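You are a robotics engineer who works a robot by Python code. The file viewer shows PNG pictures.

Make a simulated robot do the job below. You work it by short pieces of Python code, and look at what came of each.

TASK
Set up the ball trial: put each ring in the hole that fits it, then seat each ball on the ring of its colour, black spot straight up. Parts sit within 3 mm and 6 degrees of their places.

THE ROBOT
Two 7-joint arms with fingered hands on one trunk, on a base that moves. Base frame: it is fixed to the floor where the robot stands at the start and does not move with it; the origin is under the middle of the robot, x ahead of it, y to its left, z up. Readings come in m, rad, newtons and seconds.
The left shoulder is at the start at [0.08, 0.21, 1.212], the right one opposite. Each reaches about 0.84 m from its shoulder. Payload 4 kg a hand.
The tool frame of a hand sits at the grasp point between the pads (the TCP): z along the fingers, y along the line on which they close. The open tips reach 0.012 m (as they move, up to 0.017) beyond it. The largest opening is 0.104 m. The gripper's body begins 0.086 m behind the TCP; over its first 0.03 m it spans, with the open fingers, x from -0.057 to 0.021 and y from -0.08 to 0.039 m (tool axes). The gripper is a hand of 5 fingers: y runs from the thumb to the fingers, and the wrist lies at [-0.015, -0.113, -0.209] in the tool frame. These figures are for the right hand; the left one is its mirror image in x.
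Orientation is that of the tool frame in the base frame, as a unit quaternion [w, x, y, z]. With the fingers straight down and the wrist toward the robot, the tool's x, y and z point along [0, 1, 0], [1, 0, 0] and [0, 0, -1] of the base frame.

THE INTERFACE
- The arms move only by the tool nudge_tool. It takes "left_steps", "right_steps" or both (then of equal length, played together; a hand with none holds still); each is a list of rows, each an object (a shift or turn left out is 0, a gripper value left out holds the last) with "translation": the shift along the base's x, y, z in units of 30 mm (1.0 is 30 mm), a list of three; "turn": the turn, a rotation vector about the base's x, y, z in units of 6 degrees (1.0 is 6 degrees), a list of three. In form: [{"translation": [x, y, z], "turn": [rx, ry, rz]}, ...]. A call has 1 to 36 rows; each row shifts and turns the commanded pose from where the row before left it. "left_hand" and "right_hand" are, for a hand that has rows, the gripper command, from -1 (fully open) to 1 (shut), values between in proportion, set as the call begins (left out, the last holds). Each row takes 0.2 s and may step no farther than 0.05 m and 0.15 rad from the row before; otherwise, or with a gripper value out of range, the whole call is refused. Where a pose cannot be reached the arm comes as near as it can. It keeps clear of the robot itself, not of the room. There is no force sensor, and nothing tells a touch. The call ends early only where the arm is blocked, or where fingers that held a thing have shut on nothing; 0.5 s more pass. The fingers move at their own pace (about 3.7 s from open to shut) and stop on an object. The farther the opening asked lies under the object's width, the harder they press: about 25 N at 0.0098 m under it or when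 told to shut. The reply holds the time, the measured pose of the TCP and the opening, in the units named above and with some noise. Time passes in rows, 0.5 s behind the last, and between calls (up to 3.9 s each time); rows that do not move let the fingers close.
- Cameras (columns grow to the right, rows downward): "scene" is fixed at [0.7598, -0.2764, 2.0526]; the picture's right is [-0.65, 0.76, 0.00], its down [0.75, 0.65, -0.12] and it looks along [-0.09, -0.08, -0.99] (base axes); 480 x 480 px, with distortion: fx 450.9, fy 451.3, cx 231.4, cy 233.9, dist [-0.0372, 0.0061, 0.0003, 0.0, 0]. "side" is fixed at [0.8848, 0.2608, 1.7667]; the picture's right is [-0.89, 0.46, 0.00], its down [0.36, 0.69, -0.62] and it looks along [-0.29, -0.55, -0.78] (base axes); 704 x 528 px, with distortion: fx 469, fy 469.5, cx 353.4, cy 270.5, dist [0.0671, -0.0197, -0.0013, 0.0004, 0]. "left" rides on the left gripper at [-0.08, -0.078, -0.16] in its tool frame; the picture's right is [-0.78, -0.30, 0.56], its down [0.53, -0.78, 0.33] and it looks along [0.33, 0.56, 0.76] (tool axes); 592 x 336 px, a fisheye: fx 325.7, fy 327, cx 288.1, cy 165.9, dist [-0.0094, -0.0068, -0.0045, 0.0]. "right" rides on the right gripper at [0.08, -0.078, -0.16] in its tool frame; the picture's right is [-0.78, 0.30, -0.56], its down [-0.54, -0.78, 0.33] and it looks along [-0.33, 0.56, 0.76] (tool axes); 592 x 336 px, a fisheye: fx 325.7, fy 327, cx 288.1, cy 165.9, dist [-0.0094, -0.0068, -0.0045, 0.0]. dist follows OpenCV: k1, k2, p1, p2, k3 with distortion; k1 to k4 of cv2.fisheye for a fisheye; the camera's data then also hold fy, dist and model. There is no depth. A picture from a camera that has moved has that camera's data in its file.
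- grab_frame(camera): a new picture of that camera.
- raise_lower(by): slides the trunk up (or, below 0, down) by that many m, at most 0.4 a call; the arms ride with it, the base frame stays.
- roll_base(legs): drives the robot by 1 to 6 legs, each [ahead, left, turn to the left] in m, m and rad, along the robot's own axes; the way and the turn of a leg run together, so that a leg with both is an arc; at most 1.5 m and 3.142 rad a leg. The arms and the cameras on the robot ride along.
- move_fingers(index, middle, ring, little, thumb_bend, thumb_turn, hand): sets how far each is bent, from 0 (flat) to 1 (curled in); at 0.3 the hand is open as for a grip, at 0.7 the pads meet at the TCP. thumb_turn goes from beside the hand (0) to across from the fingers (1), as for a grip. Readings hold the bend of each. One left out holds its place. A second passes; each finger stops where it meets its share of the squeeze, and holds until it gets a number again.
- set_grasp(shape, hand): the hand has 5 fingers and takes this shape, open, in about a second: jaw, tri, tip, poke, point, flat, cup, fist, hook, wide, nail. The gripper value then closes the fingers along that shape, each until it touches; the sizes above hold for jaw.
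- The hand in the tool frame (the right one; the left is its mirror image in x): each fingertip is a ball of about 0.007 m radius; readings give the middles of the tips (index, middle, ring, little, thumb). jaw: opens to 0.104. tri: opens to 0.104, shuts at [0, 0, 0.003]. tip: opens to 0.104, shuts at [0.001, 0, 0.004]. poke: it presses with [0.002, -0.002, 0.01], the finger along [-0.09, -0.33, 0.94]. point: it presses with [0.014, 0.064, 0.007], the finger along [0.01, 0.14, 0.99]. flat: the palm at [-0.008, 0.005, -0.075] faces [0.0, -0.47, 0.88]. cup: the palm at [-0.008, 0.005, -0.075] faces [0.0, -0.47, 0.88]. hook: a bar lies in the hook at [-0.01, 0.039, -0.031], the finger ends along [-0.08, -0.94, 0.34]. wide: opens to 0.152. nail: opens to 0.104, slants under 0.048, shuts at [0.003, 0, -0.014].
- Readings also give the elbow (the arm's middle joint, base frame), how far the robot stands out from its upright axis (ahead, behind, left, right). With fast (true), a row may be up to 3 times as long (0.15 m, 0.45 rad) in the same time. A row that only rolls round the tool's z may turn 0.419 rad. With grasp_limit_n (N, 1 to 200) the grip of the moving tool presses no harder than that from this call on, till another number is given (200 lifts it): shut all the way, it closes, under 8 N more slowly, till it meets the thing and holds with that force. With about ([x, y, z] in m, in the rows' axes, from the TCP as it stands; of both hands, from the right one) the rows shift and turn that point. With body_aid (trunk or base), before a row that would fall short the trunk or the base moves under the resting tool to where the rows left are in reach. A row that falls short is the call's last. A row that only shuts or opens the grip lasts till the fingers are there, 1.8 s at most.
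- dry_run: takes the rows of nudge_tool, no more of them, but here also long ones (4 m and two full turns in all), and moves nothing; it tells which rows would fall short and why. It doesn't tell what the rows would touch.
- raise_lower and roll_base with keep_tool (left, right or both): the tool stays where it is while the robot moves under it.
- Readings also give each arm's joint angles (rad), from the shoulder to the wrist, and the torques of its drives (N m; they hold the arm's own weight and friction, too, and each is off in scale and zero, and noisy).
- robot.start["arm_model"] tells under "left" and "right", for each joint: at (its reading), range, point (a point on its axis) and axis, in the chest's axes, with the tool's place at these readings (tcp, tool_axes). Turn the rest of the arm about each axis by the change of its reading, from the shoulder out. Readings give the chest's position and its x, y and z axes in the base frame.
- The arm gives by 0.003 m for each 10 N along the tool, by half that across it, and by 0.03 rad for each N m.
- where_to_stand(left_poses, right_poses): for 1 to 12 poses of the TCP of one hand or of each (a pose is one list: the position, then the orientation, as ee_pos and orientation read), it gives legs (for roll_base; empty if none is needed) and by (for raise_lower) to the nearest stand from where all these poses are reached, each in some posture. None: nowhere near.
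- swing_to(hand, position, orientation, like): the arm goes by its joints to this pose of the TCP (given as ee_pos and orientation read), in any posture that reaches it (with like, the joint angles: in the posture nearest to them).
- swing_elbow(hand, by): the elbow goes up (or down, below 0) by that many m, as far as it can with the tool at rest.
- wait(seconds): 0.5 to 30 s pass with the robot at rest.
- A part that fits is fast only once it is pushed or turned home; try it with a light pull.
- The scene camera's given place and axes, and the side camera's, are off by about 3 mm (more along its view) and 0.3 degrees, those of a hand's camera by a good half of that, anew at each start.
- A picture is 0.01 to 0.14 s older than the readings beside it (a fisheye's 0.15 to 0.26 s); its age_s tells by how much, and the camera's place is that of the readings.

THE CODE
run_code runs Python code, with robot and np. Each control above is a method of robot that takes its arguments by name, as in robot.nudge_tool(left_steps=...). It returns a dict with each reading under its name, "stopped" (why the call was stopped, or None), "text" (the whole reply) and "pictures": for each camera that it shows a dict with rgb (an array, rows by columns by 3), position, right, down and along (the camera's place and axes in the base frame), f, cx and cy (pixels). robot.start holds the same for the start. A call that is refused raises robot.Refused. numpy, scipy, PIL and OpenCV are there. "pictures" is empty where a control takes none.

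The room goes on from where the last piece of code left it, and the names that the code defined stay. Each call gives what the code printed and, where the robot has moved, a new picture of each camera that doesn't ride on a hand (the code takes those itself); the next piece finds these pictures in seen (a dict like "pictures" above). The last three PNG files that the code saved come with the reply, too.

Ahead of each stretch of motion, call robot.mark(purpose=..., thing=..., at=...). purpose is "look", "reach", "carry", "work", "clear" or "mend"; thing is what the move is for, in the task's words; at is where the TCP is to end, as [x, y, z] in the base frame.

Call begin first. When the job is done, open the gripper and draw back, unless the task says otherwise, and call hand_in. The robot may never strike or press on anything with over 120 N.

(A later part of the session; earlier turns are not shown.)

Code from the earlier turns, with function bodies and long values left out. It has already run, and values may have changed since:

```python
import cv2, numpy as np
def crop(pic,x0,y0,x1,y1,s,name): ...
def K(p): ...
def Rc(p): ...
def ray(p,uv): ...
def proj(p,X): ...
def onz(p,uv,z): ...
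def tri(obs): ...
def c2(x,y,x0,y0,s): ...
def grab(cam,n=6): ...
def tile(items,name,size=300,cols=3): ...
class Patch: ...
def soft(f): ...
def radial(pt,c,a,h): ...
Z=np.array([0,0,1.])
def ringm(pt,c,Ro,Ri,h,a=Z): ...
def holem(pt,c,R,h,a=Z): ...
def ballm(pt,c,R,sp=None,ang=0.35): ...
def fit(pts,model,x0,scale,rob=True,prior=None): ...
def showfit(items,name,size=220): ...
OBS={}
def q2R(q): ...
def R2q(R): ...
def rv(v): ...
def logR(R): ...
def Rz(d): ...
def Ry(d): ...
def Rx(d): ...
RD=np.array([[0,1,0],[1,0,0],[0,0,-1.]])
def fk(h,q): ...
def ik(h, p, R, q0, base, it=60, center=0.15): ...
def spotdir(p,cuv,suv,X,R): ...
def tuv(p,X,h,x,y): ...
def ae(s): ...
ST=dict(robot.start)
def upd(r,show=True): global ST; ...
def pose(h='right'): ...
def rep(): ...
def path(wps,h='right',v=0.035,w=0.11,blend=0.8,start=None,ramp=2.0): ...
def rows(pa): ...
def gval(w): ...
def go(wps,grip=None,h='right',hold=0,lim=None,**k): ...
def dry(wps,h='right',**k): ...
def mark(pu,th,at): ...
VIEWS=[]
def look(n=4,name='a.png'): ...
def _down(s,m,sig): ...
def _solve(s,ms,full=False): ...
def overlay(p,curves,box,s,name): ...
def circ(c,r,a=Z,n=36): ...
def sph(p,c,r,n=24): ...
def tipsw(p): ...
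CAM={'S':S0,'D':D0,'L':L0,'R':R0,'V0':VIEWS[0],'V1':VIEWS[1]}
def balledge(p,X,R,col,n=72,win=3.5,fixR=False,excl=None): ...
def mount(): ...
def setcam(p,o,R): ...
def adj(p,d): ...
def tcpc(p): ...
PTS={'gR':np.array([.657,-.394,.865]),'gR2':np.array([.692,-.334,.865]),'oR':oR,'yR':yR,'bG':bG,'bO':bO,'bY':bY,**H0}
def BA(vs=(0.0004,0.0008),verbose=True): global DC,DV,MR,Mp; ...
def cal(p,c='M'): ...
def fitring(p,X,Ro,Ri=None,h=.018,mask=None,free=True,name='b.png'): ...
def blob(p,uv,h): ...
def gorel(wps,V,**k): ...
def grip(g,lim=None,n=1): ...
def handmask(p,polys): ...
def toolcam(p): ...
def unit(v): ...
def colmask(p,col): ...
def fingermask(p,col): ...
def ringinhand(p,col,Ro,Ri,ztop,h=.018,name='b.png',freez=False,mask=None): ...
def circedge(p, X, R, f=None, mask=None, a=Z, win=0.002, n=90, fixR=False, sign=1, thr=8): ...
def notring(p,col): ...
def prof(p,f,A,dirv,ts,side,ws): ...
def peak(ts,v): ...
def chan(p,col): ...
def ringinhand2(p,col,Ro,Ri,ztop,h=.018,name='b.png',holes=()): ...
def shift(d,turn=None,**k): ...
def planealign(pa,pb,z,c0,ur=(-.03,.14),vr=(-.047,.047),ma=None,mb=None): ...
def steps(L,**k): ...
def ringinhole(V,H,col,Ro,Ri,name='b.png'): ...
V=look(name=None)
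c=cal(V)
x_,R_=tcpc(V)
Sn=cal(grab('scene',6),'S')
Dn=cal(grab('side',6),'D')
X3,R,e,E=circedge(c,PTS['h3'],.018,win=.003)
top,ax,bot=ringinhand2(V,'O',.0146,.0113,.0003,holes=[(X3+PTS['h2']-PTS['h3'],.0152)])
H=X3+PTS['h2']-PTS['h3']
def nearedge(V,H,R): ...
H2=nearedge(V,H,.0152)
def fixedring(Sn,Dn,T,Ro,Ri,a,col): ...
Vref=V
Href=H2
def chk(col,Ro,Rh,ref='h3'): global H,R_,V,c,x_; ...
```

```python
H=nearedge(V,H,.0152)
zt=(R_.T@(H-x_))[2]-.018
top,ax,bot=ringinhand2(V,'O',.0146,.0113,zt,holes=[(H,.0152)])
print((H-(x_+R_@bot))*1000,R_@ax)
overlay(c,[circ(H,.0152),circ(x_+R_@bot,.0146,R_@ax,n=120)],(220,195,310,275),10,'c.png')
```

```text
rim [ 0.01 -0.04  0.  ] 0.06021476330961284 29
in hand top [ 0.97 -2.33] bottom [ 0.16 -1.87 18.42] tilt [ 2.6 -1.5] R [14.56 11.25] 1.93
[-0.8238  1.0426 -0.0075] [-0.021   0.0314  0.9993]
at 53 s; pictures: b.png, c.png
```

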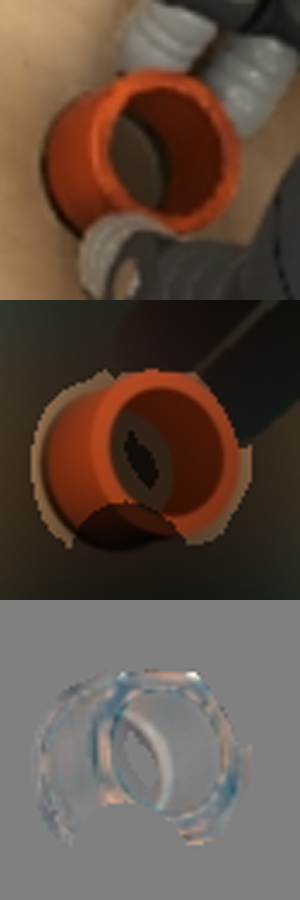

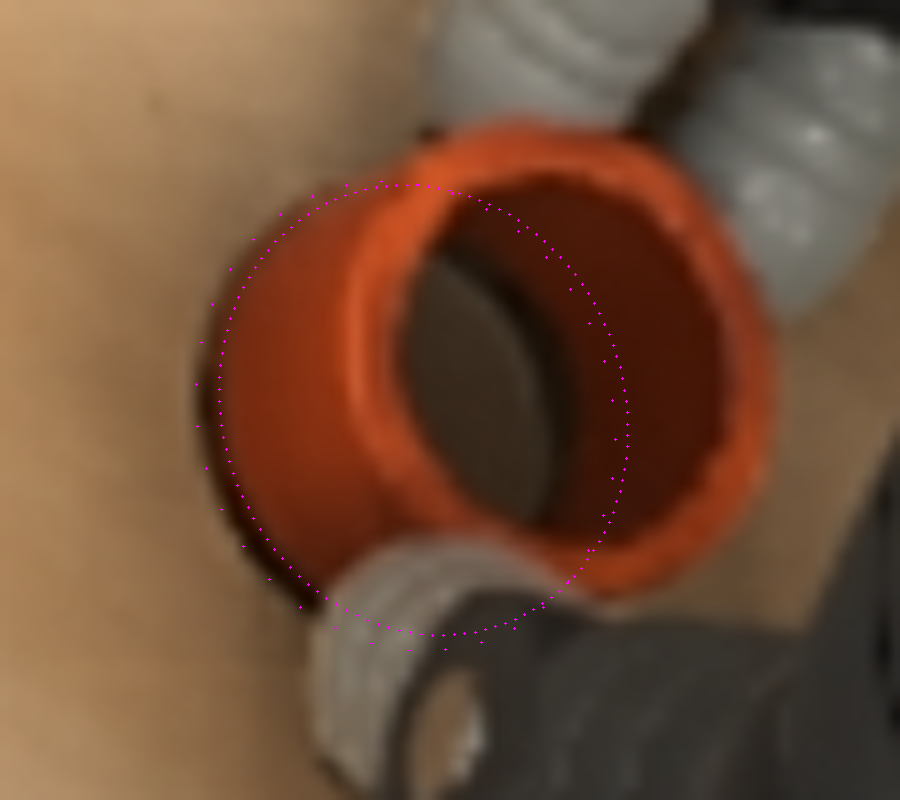

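```python
r=steps([[0,0,1.8],[-.7,.85,.2]])
chk('O',.0146,.0152)
top,ax,bot=ringinhand2(V,'O',.0146,.0113,zt,holes=[(H,.0152)],name=None)
print((H-(x_+R_@bot))*1000,R_@ax)
overlay(c,[circ(H,.0152),circ(x_+R_@bot,.0146,R_@ax,n=120)],(220,195,310,275),10,'c.png')
```

```text
t 53.6 stop None p [ 0.7001 -0.8055  0.9056] ypr [-5.27  0.21  0.96] w 0.0216
  q [ 1.714  1.091 -1.555  1.199  1.445 -0.845 -0.534] tq [-0.35 12.37  4.74  2.27  0.46  0.49  0.13] elb [ 0.3125 -0.6911  1.1519] chest [ 0.2935 -0.2203  1.2921]
  bend [0.63, 0.64, 1.0, 1.0, 0.59, 1.0] tips [[8.7, 15.5, 3.4], [-8.9, 14.4, 3.4], [-24.8, -4.5, -66.0], [-36.5, -5.9, -70.4], [0.2, -21.8, 3.1]]
view 17 cam in tool [ 0.0801 -0.0784 -0.16  ]
[ 0.83 -0.61 -0.75] [ 0.6997 -0.8053  0.9055] foot [0.4952 0.2101 0.4707] tcp [ -1.4313   0.8558 -17.9311]
in hand top [ 1.26 -1.62] bottom [ 0.37 -1.87 18.42] tilt [2.8 0.8] R [14.72 11.29] 1.8
[0.4825 0.002  0.4676] [0.0226 0.0306 0.9993]
at 54 s; pictures: scene, side, c.png
```

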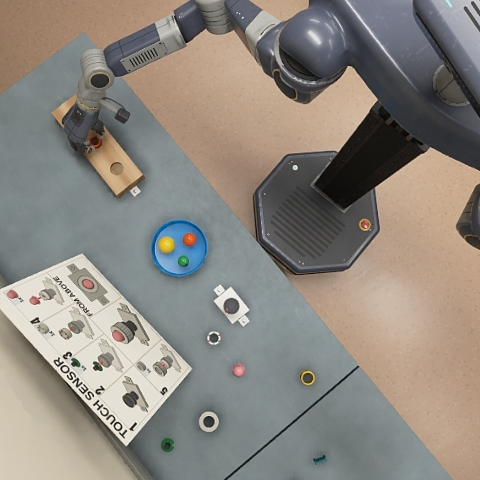

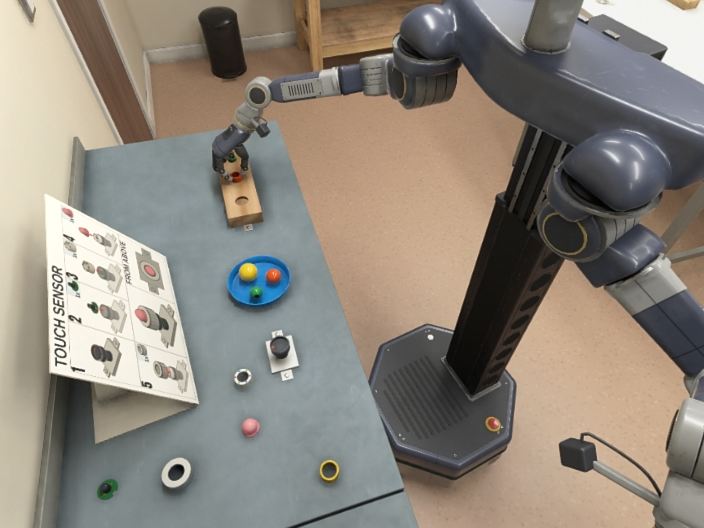

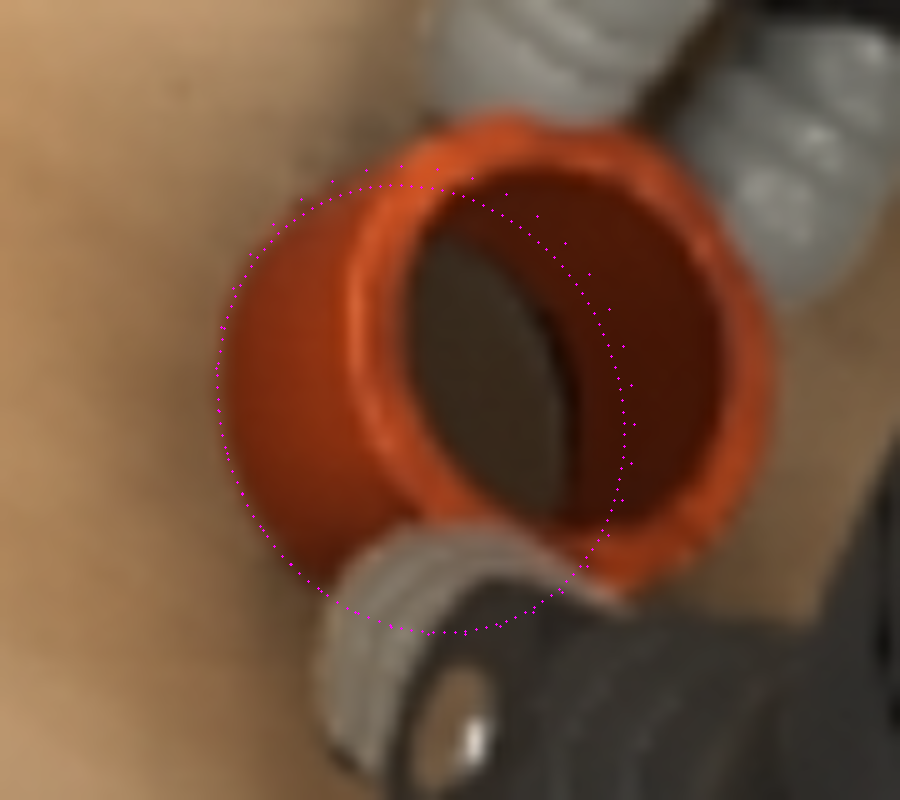

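```python
r=steps([[.3,-.05,-.6],[0,0,-1.2],[0,0,-1.4]])
chk('O',.0146,.0152)
```

```text
t 54.5 stop None p [ 0.7007 -0.8059  0.9019] ypr [-5.27  0.21  0.96] w 0.0201
  q [ 1.71   1.086 -1.553  1.19   1.445 -0.841 -0.543] tq [ 0.08 12.7   5.01  2.32  0.38  0.59  0.13] elb [ 0.3126 -0.6892  1.1503] chest [ 0.2934 -0.2202  1.2922]
  bend [0.62, 0.64, 1.0, 1.0, 0.59, 1.0] tips [[8.7, 15.5, 3.4], [-8.4, 15.4, 4.1], [-24.8, -4.5, -66.0], [-36.5, -5.9, -70.4], [0.1, -22.1, 2.6]]
view 18 cam in tool [ 0.0793 -0.0776 -0.16  ]
[ 2.12 -1.88 -1.82] [ 0.7011 -0.807   0.902 ] foot [0.3655 0.4398 2.874 ] tcp [ -1.5103   1.2775 -15.5293]
at 55 s; pictures: scene, side, c.png
```

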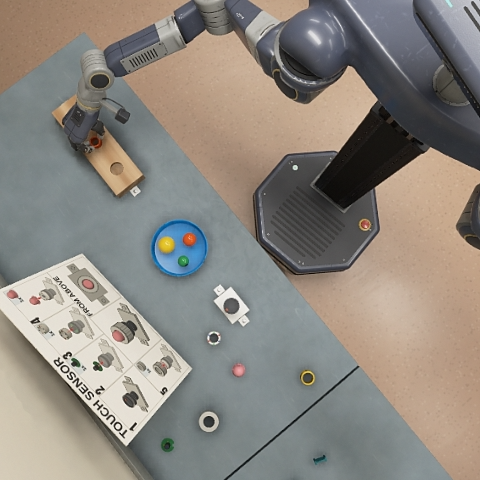

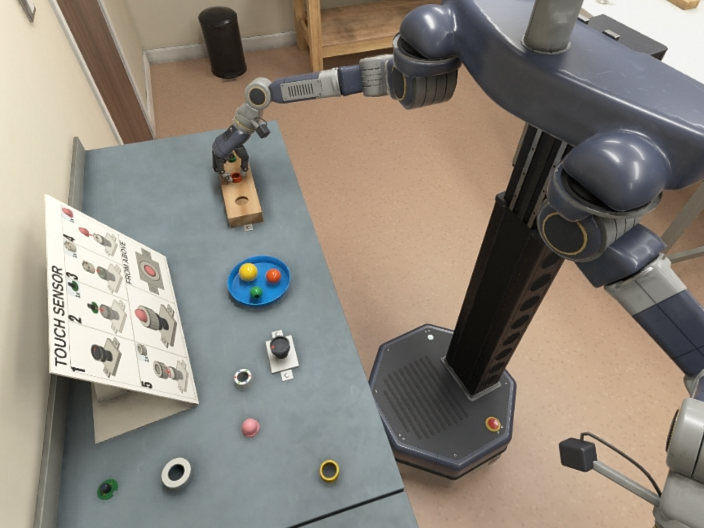

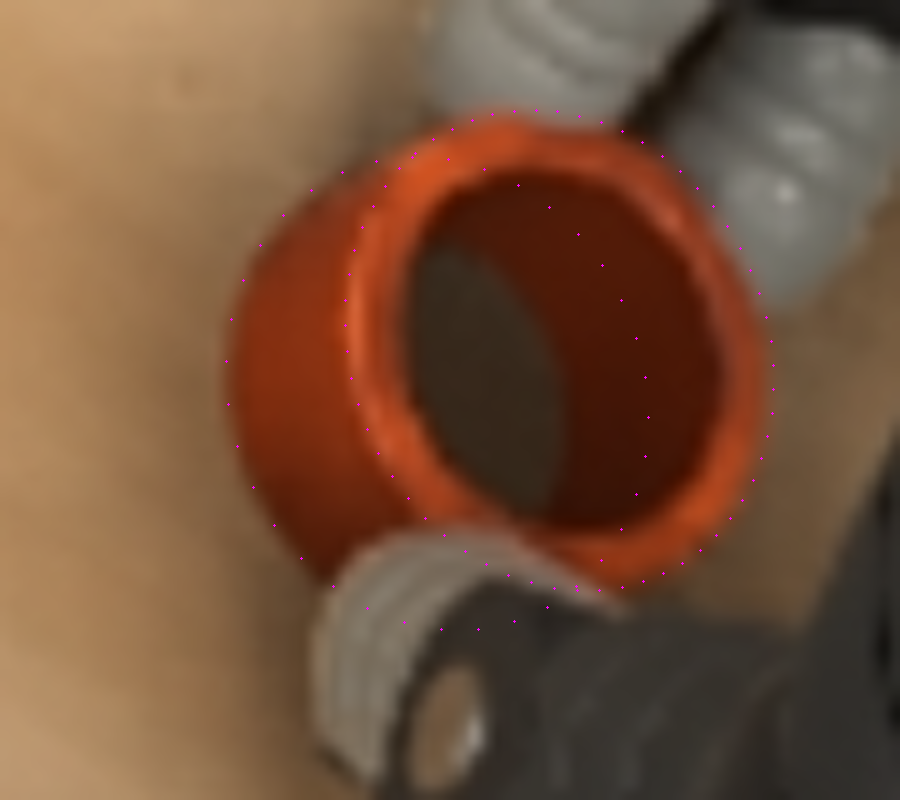

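```python
r=steps([[.1,.1,-1.5],[0,0,-1.6]])
mark('clear','orange ring',PTS['h2']+[0,0,.05])
r=steps([[0,0,0],[0,0,.3],[0,0,0],[0,0,0],[0,0,1],[0,0,6],[0,0,12],[0,0,12],[0,0,6]],right_hand=gval(.051))
chk('O',.0146,.0152)
x=ringinhole(V,H,'O',.0146,.0113)
```

```text
t 55.1 stop None p [ 0.7008 -0.805   0.9009] ypr [-5.27  0.21  0.96] w 0.0201
  q [ 1.71   1.093 -1.569  1.187  1.459 -0.827 -0.545] tq [ 0.49 11.79  4.48  2.01  0.42  0.43  0.07] elb [ 0.3134 -0.6901  1.1508] chest [ 0.2941 -0.2209  1.2897]
  bend [0.63, 0.64, 1.0, 1.0, 0.59, 1.0] tips [[8.7, 15.5, 3.4], [-8.4, 15.4, 4.1], [-24.8, -4.5, -66.0], [-36.5, -5.9, -70.4], [0.1, -22.1, 2.6]]
t 58.1 stop None p [ 0.701  -0.8054  0.9368] ypr [-5.27  0.21  0.96] w 0.0504
  q [ 1.726  1.148 -1.534  1.253  1.457 -0.892 -0.483] tq [ 0.33 13.39  5.32  2.1   0.51  0.55  0.13] elb [ 0.3116 -0.6965  1.1676] chest [ 0.2939 -0.2208  1.2898]
  bend [0.51, 0.5, 0.95, 0.96, 0.5, 1.0] tips [[7.8, 32.0, 4.1], [-9.3, 32.8, 3.4], [-25.1, -6.2, -55.9], [-36.4, -7.3, -61.5], [0.1, -33.7, 2.6]]
view 19 cam in tool [ 0.0788 -0.0805 -0.1603]
[-0.21 -1.45  1.98] [ 0.6984 -0.8064  0.937 ] foot [  0.7668   0.3042 -28.3554] tcp [ -1.1393   1.1527 -46.7552]
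in hole [-0.67  1.09 12.53 14.44 11.12] 3.0019122721433944
at 58 s; pictures: scene, side, c.png, b.png
```

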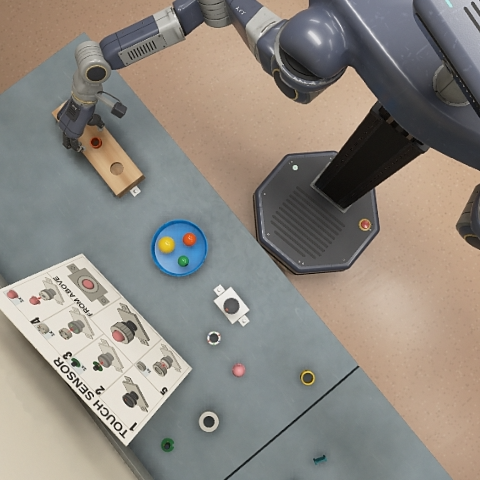

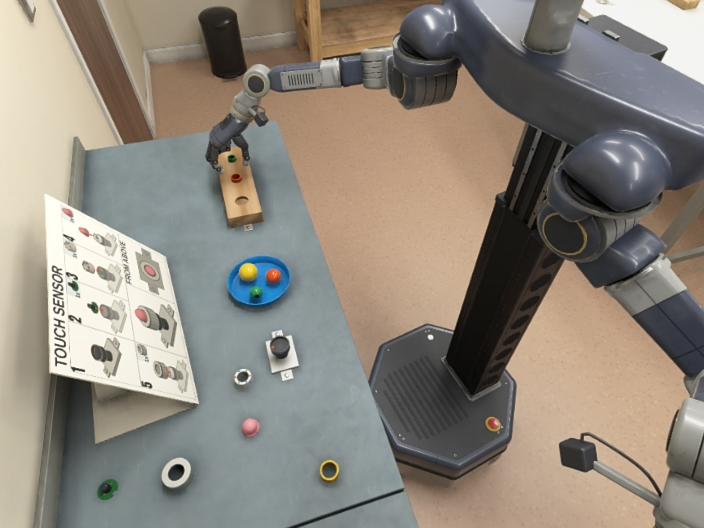

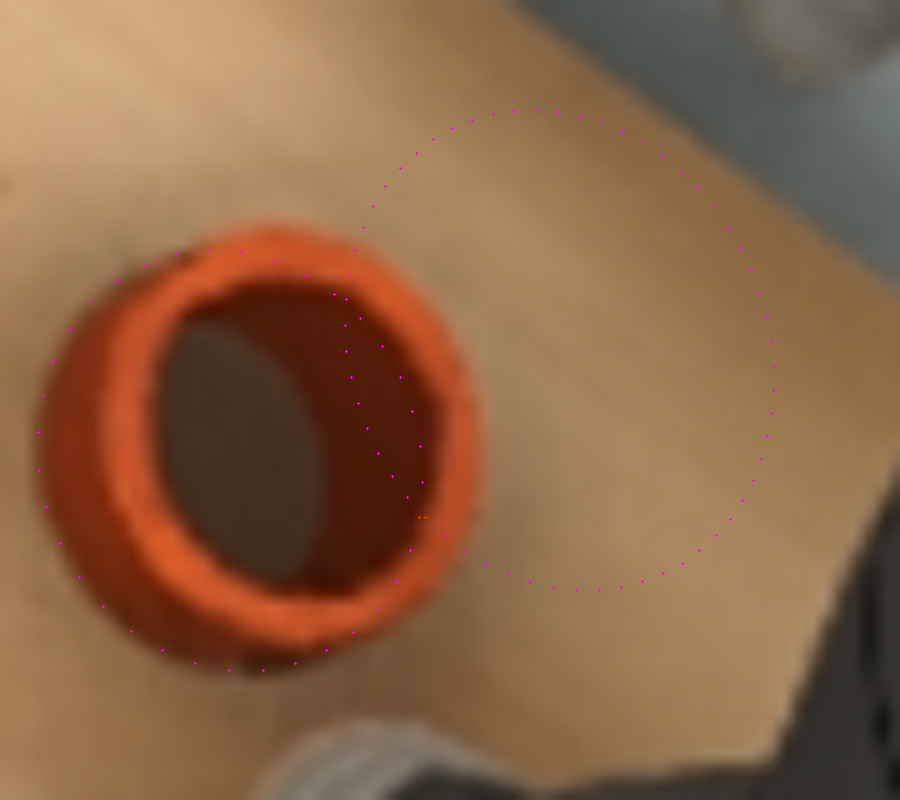

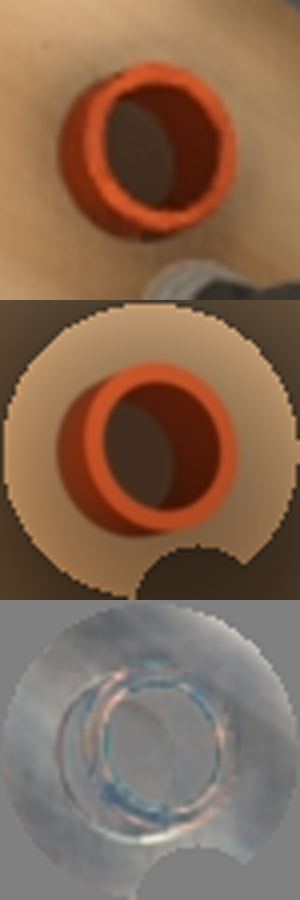

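```python
for k,n,R in [(14,'h3',.018),(15,'h3',.018),(19,'h3',.018),(4,'h2',.0152),(11,'h2',.0152)]:
    p=cal(VIEWS[k]);X=circedge(p,PTS[n],R,win=.003)[0];pt=Patch(p,X,R+.003);mod=lambda pt,x:holem(pt,np.array([x[0],x[1],X[2]]),x[2],x[3])
    x,e=fit([pt],mod,[X[0],X[1],R,.007],.001);print(k,n,x*1000,e)
p0,R_=pose();X=PTS['yR'];R=Rz(28)@RD
wp=[(p0+[0.005,.05,.04],Rz(-4)@RD),(np.array([.73,-.40,.99]),Rz(10)@RD),(X+[-.008,-.04,.085],Rz(26)@RD),(X+[0,0,.025],R)]
dry(wp,v=.045)
mark('reach','yellow ring',X)
r=go(wp,v=0.045)
V=look();CAM['V20']=V
Y=fitring(cal(V),X,.0173,mask=fingermask(V,'Y'));print(tcpc(V)[0])
```

```text
14 h3 [ 714.6823 -714.3939   17.9319    9.0143] 3.4902367561595784
15 h3 [ 713.5105 -715.0676   17.9476    9.0069] 3.5103831799368934
19 h3 [ 713.9851 -716.442    18.1071    9.0326] 3.585175657815115
4 h2 [ 698.0517 -802.9323   15.2108   20.6791] 3.6323755090837806
11 h2 [ 697.8517 -803.3085   15.4377   26.6184] 3.4206842569272102
every row is in reach
right fingertips at the last pose, as now bent (base frame): [[0.829, 0.036, 0.891], [0.837, 0.021, 0.891], [0.81, -0.011, 0.951], [0.814, -0.022, 0.957], [0.774, -0.002, 0.892]]
22 rows
t 63.4 stop None p [0.804  0.0144 0.8965] ypr [27.9   0.06  0.1 ] w 0.0504
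  q [-0.433  1.094 -1.335  0.789  0.559 -0.946  0.932] tq [ 0.35 15.79  3.47  2.75 -0.54  0.46  0.15] elb [ 0.6194 -0.3381  1.1478] chest [ 0.294  -0.217   1.2923]
  bend [0.51, 0.5, 0.95, 0.96, 0.5, 1.0] tips [[7.8, 32.0, 4.1], [-9.3, 32.8, 3.4], [-25.1, -6.2, -55.9], [-36.4, -7.3, -61.5], [0.1, -33.7, 2.6]]
view 20 cam in tool [ 0.0826 -0.0785 -0.1586]
ring [803.3661  15.2873  17.1893  13.6882  18.1886] 2.15
[0.8029 0.0161 0.8954]
at 63 s; pictures: scene, side, a.png, b.png
```

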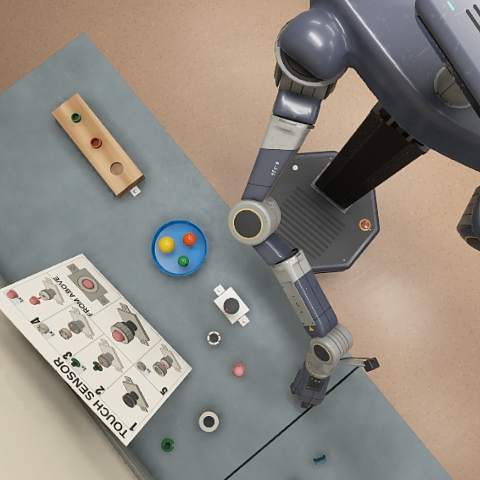

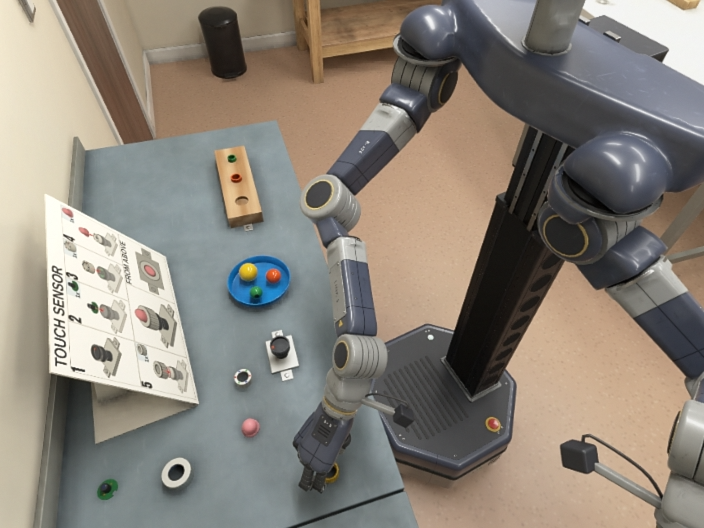

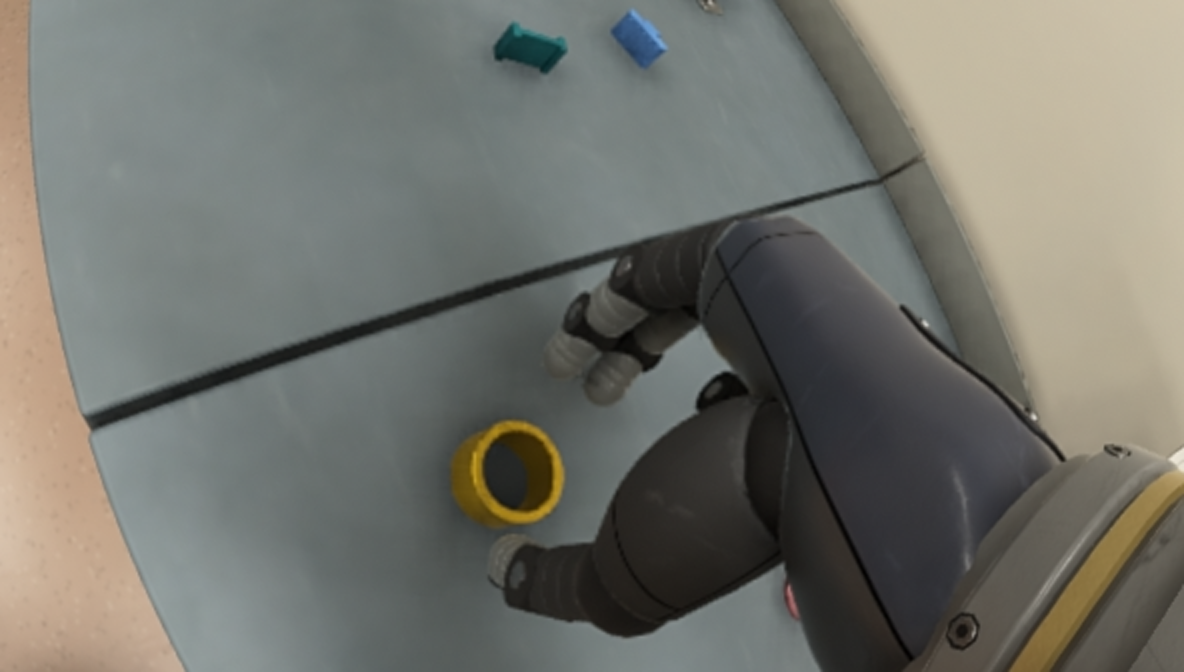

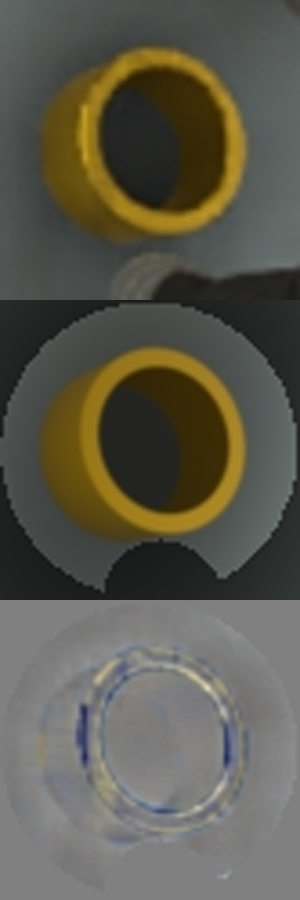

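```python
R=Rz(28)@RD
tgt=Y-R@np.array([.0003,0,-.0008]);print(tgt)
mark('reach','yellow ring',tgt)
r=gorel([(tgt,R)],V,v=0.012,ramp=1)
r=grip(1,10)
V=look(name=None)
top,ax,bot=ringinhand2(V,'Y',.0173,.0137,-.0005,name='c.png')
assert 0.02<ST['right_gripper_width']<0.036 and abs(ax[2])>.99
p0,R_=pose();X=PTS['h3'];R=Rz(0)@RD;off=-R@np.array([bot[0],bot[1],0])
wp=[(p0+[-.003,-.003,.045],R_),(p0+[-.015,-.06,.095],Rz(26)@RD),(X+off+[0.005,.06,.085],Rz(2)@RD),(X+off+[0,0,.058],R)]
dry(wp,v=.042)
mark('carry','yellow ring',X+[0,0,.012])
r=go(wp,v=0.042)
V=look();CAM['V22']=V;c=cal(V);x_,R_=tcpc(V)
```

```text
[0.8035 0.015  0.869 ]
4 rows
t 64.7 stop None p [0.8057 0.0128 0.8685] ypr [27.9   0.06  0.1 ] w 0.0504
  q [-0.461  1.059 -1.333  0.714  0.539 -0.874  0.932] tq [ 0.77 15.77  2.83  2.93 -0.56  0.27  0.19] elb [ 0.6131 -0.3318  1.1395] chest [ 0.294  -0.217   1.2923]
  bend [0.51, 0.5, 0.95, 0.96, 0.5, 1.0] tips [[7.8, 32.0, 4.1], [-9.3, 32.8, 3.4], [-25.1, -6.2, -55.9], [-36.4, -7.3, -61.5], [0.1, -33.7, 2.6]]
t 66.4 stop None p [0.8056 0.0124 0.8684] ypr [27.9   0.06  0.1 ] w 0.0254
  q [-0.459  1.059 -1.333  0.717  0.538 -0.876  0.934] tq [ 0.42 16.16  3.26  2.35 -0.49  0.39  0.12] elb [ 0.6131 -0.3318  1.1395] chest [ 0.294  -0.217   1.2923]
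  bend [0.6, 0.62, 0.99, 0.99, 0.58, 1.0] tips [[8.5, 19.8, 4.1], [-8.9, 18.4, 4.3], [-24.8, -6.9, -60.2], [-35.9, -7.9, -65.9], [1.3, -22.9, 2.8]]
view 21 cam in tool [ 0.0818 -0.0783 -0.1604]
in hand top [ 2.21 -0.67] bottom [ 2.57 -0.96 17.49] tilt [-1.2  0.9] R [15.2  13.75] 2.01
every row is in reach
right fingertips at the last pose, as now bent (base frame): [[0.734, -0.708, 0.942], [0.732, -0.726, 0.942], [0.707, -0.742, 1.007], [0.706, -0.753, 1.012], [0.691, -0.716, 0.943]]
22 rows
t 71.7 stop None p [ 0.7143 -0.7168  0.9456] ypr [0.32 0.08 0.08] w 0.0254
  q [ 1.749  1.182 -1.674  1.541  1.325 -0.831 -0.234] tq [ 0.03 10.73  5.25  2.15  0.12  0.82  0.14] elb [ 0.3012 -0.6978  1.1802] chest [ 0.2926 -0.2205  1.2914]
  bend [0.6, 0.62, 1.0, 1.0, 0.58, 1.0] tips [[8.3, 20.1, 4.3], [-8.9, 16.3, 4.6], [-25.3, -4.4, -66.4], [-36.6, -5.9, -69.3], [1.3, -22.9, 2.8]]
view 22 cam in tool [ 0.0803 -0.0776 -0.1601]
at 72 s; pictures: scene, side, c.png, a.png
```

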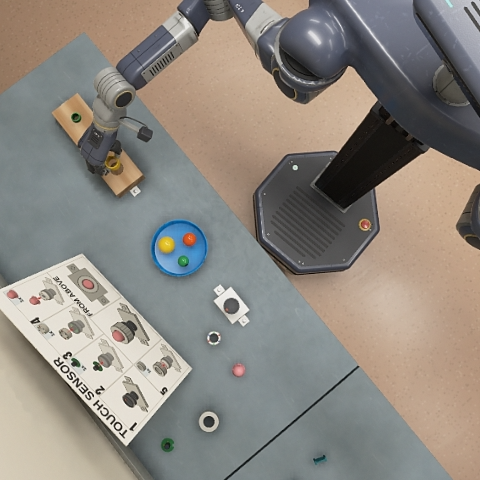

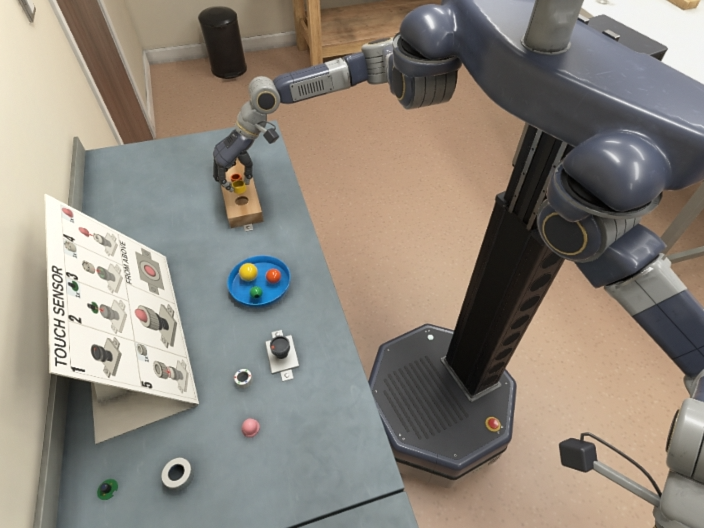

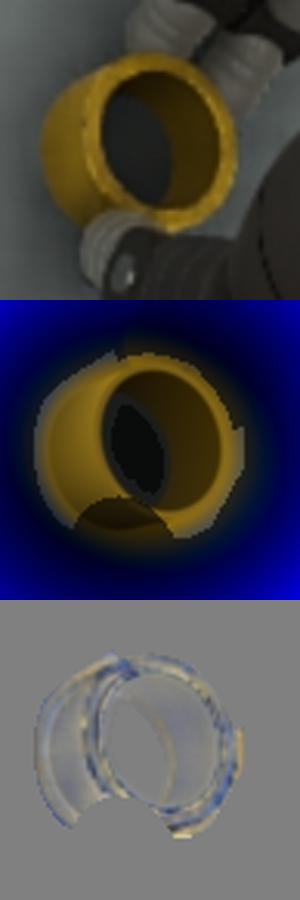

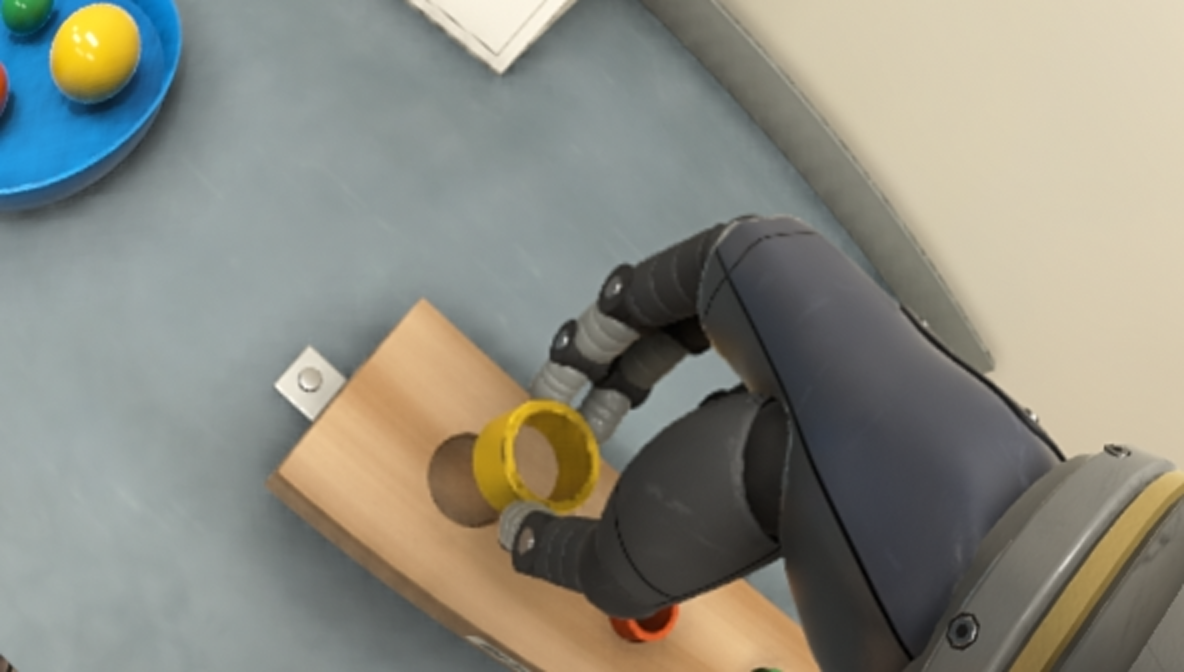

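```python
def colmask(p,col):
    im=p['rgbf'];s=im.sum(-1)+20
    return {'G':(im[...,1]-np.maximum(im[...,0],im[...,2]))/s>0.06,'O':(im[...,0]-im[...,1])/s>0.2,'Y':((im@[-.55,1,-.45])/s>0.03)&(im[...,0]>im[...,1])}[col]
H,R,e,E=circedge(c,PTS['h3'],.018,mask=notring(V,'Y'),win=.003,fixR=True);print(H*1000,R*1000,e,len(E));OBS['h3','V22']=proj(c,H)
d,al,e,E=balledge(c,PTS['bY'],.0218,'Y');OBS['bY','V22']=proj(c,c['position']+d)
ringinhand2(VIEWS[21],'Y',.0173,.0137,-.0003,name=None)
top,ax,bot=ringinhand2(V,'Y',.0173,.0137,-.0003,holes=[(H,.018)],name='a.png')
dd=H-(x_+R_@bot);print(x_,dd*1000,R_@ax)
assert np.abs(dd[:2]).max()<.006
a=R_@ax;tn=np.cross(a,Z)*0.6
r=shift(dd+[0,0,.004]-np.cross(tn,R_@bot),turn=tn,v=.014,ramp=1.5)
V=look(name=None);c=cal(V);x_,R_=tcpc(V)
mk=np.zeros((336,592),np.uint8);mk[:,:212]=1
d=planealign(cal(VIEWS[22]),c,H[2],PTS['h1'],ur=(.05,.245),vr=(-.05,.05),ma=mk,mb=mk);print(d*1000);H=H+d
top,ax,bot=ringinhand2(V,'Y',.0173,.0137,-.0003,holes=[(H,.018)])
print(x_,(H-(x_+R_@bot))*1000,R_@ax)
H2=nearedge(V,H,.018);print((H2-(x_+R_@bot))*1000)
overlay(c,[circ(H2,.018),circ(x_+R_@bot,.0173,R_@ax,n=120)],(220,190,310,275),10,'c.png')
```

```text
[ 715.4145 -715.0545  888.2992] 18.0 0.08705884771290431 51
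in hand top [ 2.14 -0.64] bottom [ 2.23 -0.84 17.7 ] tilt [-0.3  0.6] R [17.28 13.73] 1.86
in hand top [ 1.88 -1.07] bottom [ 2.81 -1.31 17.67] tilt [-3.   0.8] R [17.14 14.04] 2.22
[ 0.7147 -0.7167  0.9457] [  2.0296  -1.1369 -39.7505] [ 0.0156 -0.0527  0.9985]
5 rows
t 73.2 stop None p [ 0.7167 -0.7177  0.9115] ypr [ 0.17 -0.65 -1.62] w 0.0249
  q [ 1.752  1.107 -1.723  1.501  1.236 -0.754 -0.251] tq [-0.22 10.71  5.83  2.11  0.23  0.76  0.16] elb [ 0.3047 -0.6919  1.1617] chest [ 0.2924 -0.2204  1.2914]
  bend [0.61, 0.62, 1.0, 1.0, 0.59, 1.0] tips [[8.4, 18.6, 3.9], [-8.9, 16.3, 4.6], [-25.3, -4.4, -66.4], [-36.6, -5.9, -69.3], [-0.1, -24.3, 2.6]]
view 23 cam in tool [ 0.0818 -0.0781 -0.1588]
[  3.9147  -1.3393 -12.036 ]
in hand top [ 1.49 -1.22] bottom [ 2.31 -1.39 17.68] tilt [-2.6  0.5] R [17.46 13.92] 2.55
[ 0.717  -0.7164  0.9106] [  3.515   -1.7209 -16.5658] [-0.0028 -0.0147  0.9999]
rim [-0.66  0.34  0.  ] 0.11892746812779999 18
[  2.8502  -1.3815 -16.5658]
at 73 s; pictures: scene, side, a.png, b.png, c.png
```

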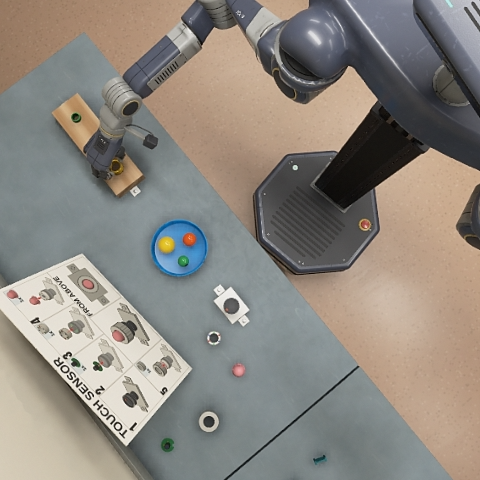

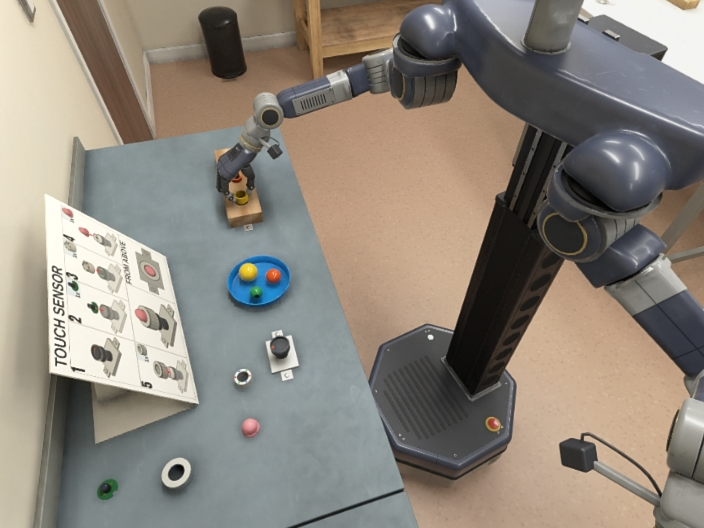

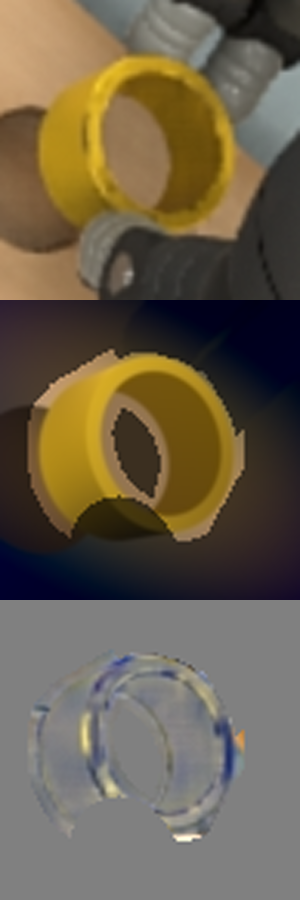

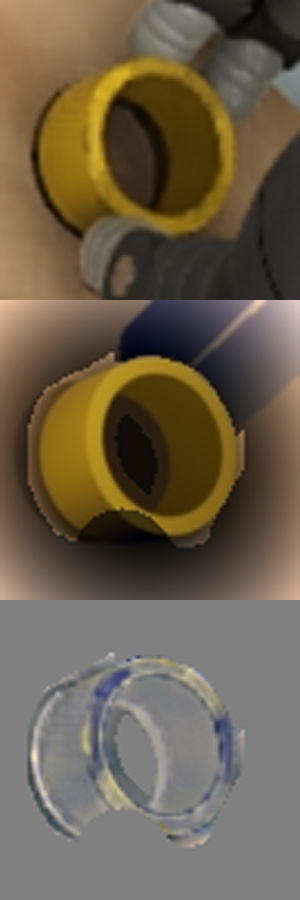

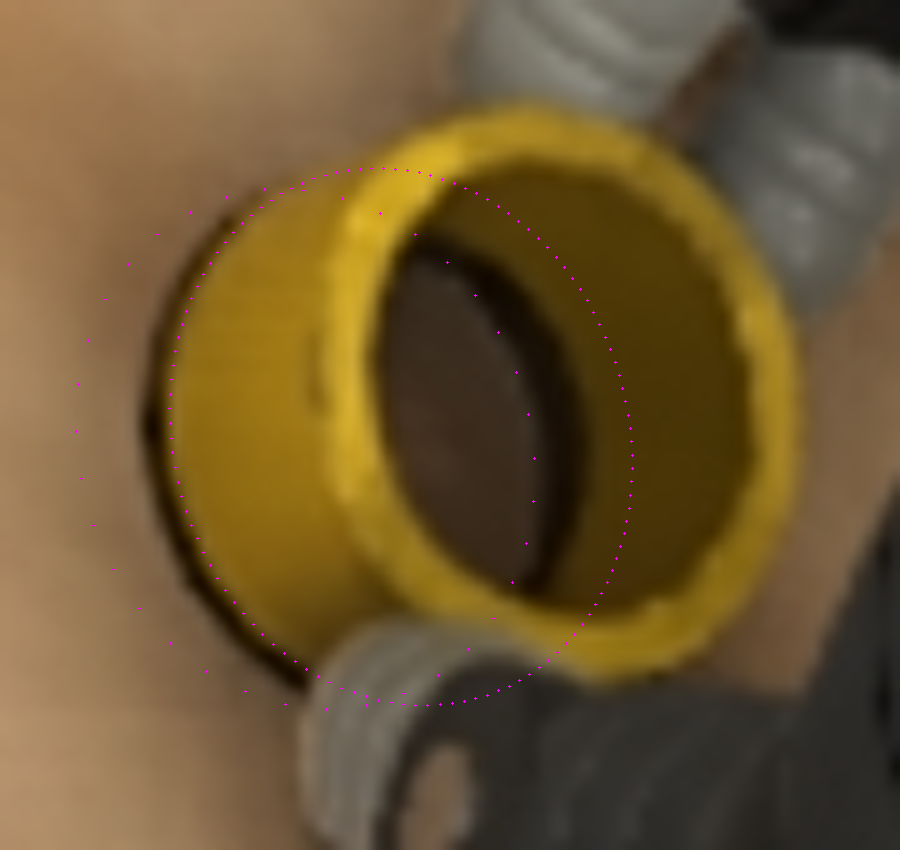

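```python
H=H-d
H2=nearedge(V,H,.018);H2=nearedge(V,H2,.018)
top,ax,bot=ringinhand2(V,'Y',.0173,.0137,-.0003,holes=[(H2,.018)],name=None)
print((H2-(x_+R_@bot))*1000,R_@ax)
overlay(c,[circ(H2,.018),circ(x_+R_@bot,.0173,R_@ax,n=120)],(220,190,310,275),10,'c.png')
```

```text
rim [ 1.28 -0.43  0.  ] 0.09329374908989552 31
rim [ 0. -0.  0.] 0.09113174900856821 31
in hand top [ 1.48 -1.1 ] bottom [ 2.53 -1.23 17.67] tilt [-3.4  0.4] R [15.02 13.83] 2.69
[ 0.7171 -1.0294 -4.537 ] [-0.0053 -0.0277  0.9996]
at 73 s; pictures: c.png
```

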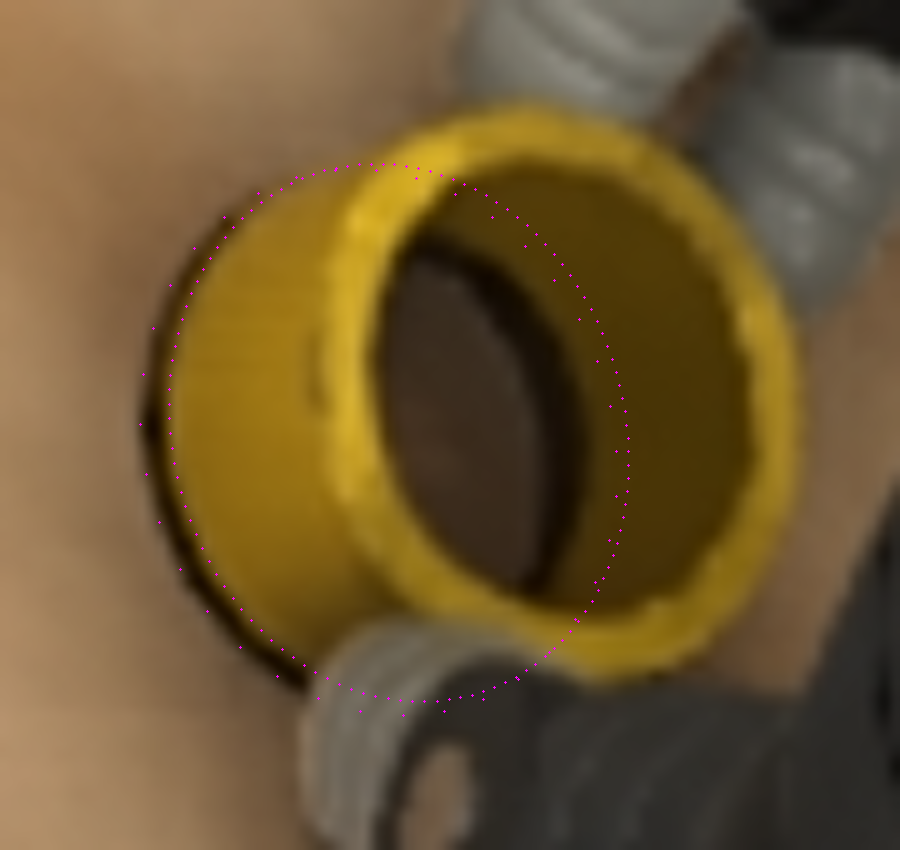

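```python
r=steps([[.6,-.65,-1.6],[0,0,-1.9]])
V=look(name=None);c=cal(V);x_,R_=tcpc(V)
H2=nearedge(V,H2,.018);H2=nearedge(V,H2,.018)
top,ax,bot=ringinhand2(V,'Y',.0173,.0137,-.0003,name=None)
print(x_,(H2-(x_+R_@bot))*1000,R_@ax)
overlay(c,[circ(H2,.018),circ(x_+R_@bot,.0173,R_@ax,n=120)],(220,190,310,275),10,'c.png')
```

```text
t 73.8 stop None p [ 0.7167 -0.7189  0.9073] ypr [ 0.17 -0.65 -1.62] w 0.0249
  q [ 1.747  1.1   -1.723  1.489  1.239 -0.749 -0.262] tq [ 0.11 10.7   5.28  2.45  0.13  0.79  0.15] elb [ 0.3032 -0.69    1.1582] chest [ 0.2926 -0.2205  1.2914]
  bend [0.61, 0.62, 1.0, 1.0, 0.59, 1.0] tips [[8.4, 18.6, 3.9], [-8.9, 16.3, 4.6], [-25.3, -4.4, -66.4], [-36.6, -5.9, -69.3], [-0.1, -24.3, 2.6]]
view 24 cam in tool [ 0.0817 -0.0776 -0.1588]
rim [-1.6   0.91  0.  ] 0.07219277543097855 34
rim [-0.02 -0.01  0.  ] 0.07270312861202069 33
in hand top [ 1.51 -1.23] bottom [ 2.36 -1.46 17.68] tilt [-2.7  0.7] R [17.59 13.9 ] 2.62
[ 0.7174 -0.7177  0.9063] [-1.0496  1.2834 -0.2531] [ 0.0015 -0.0162  0.9999]
at 74 s; pictures: scene, side, c.png
```

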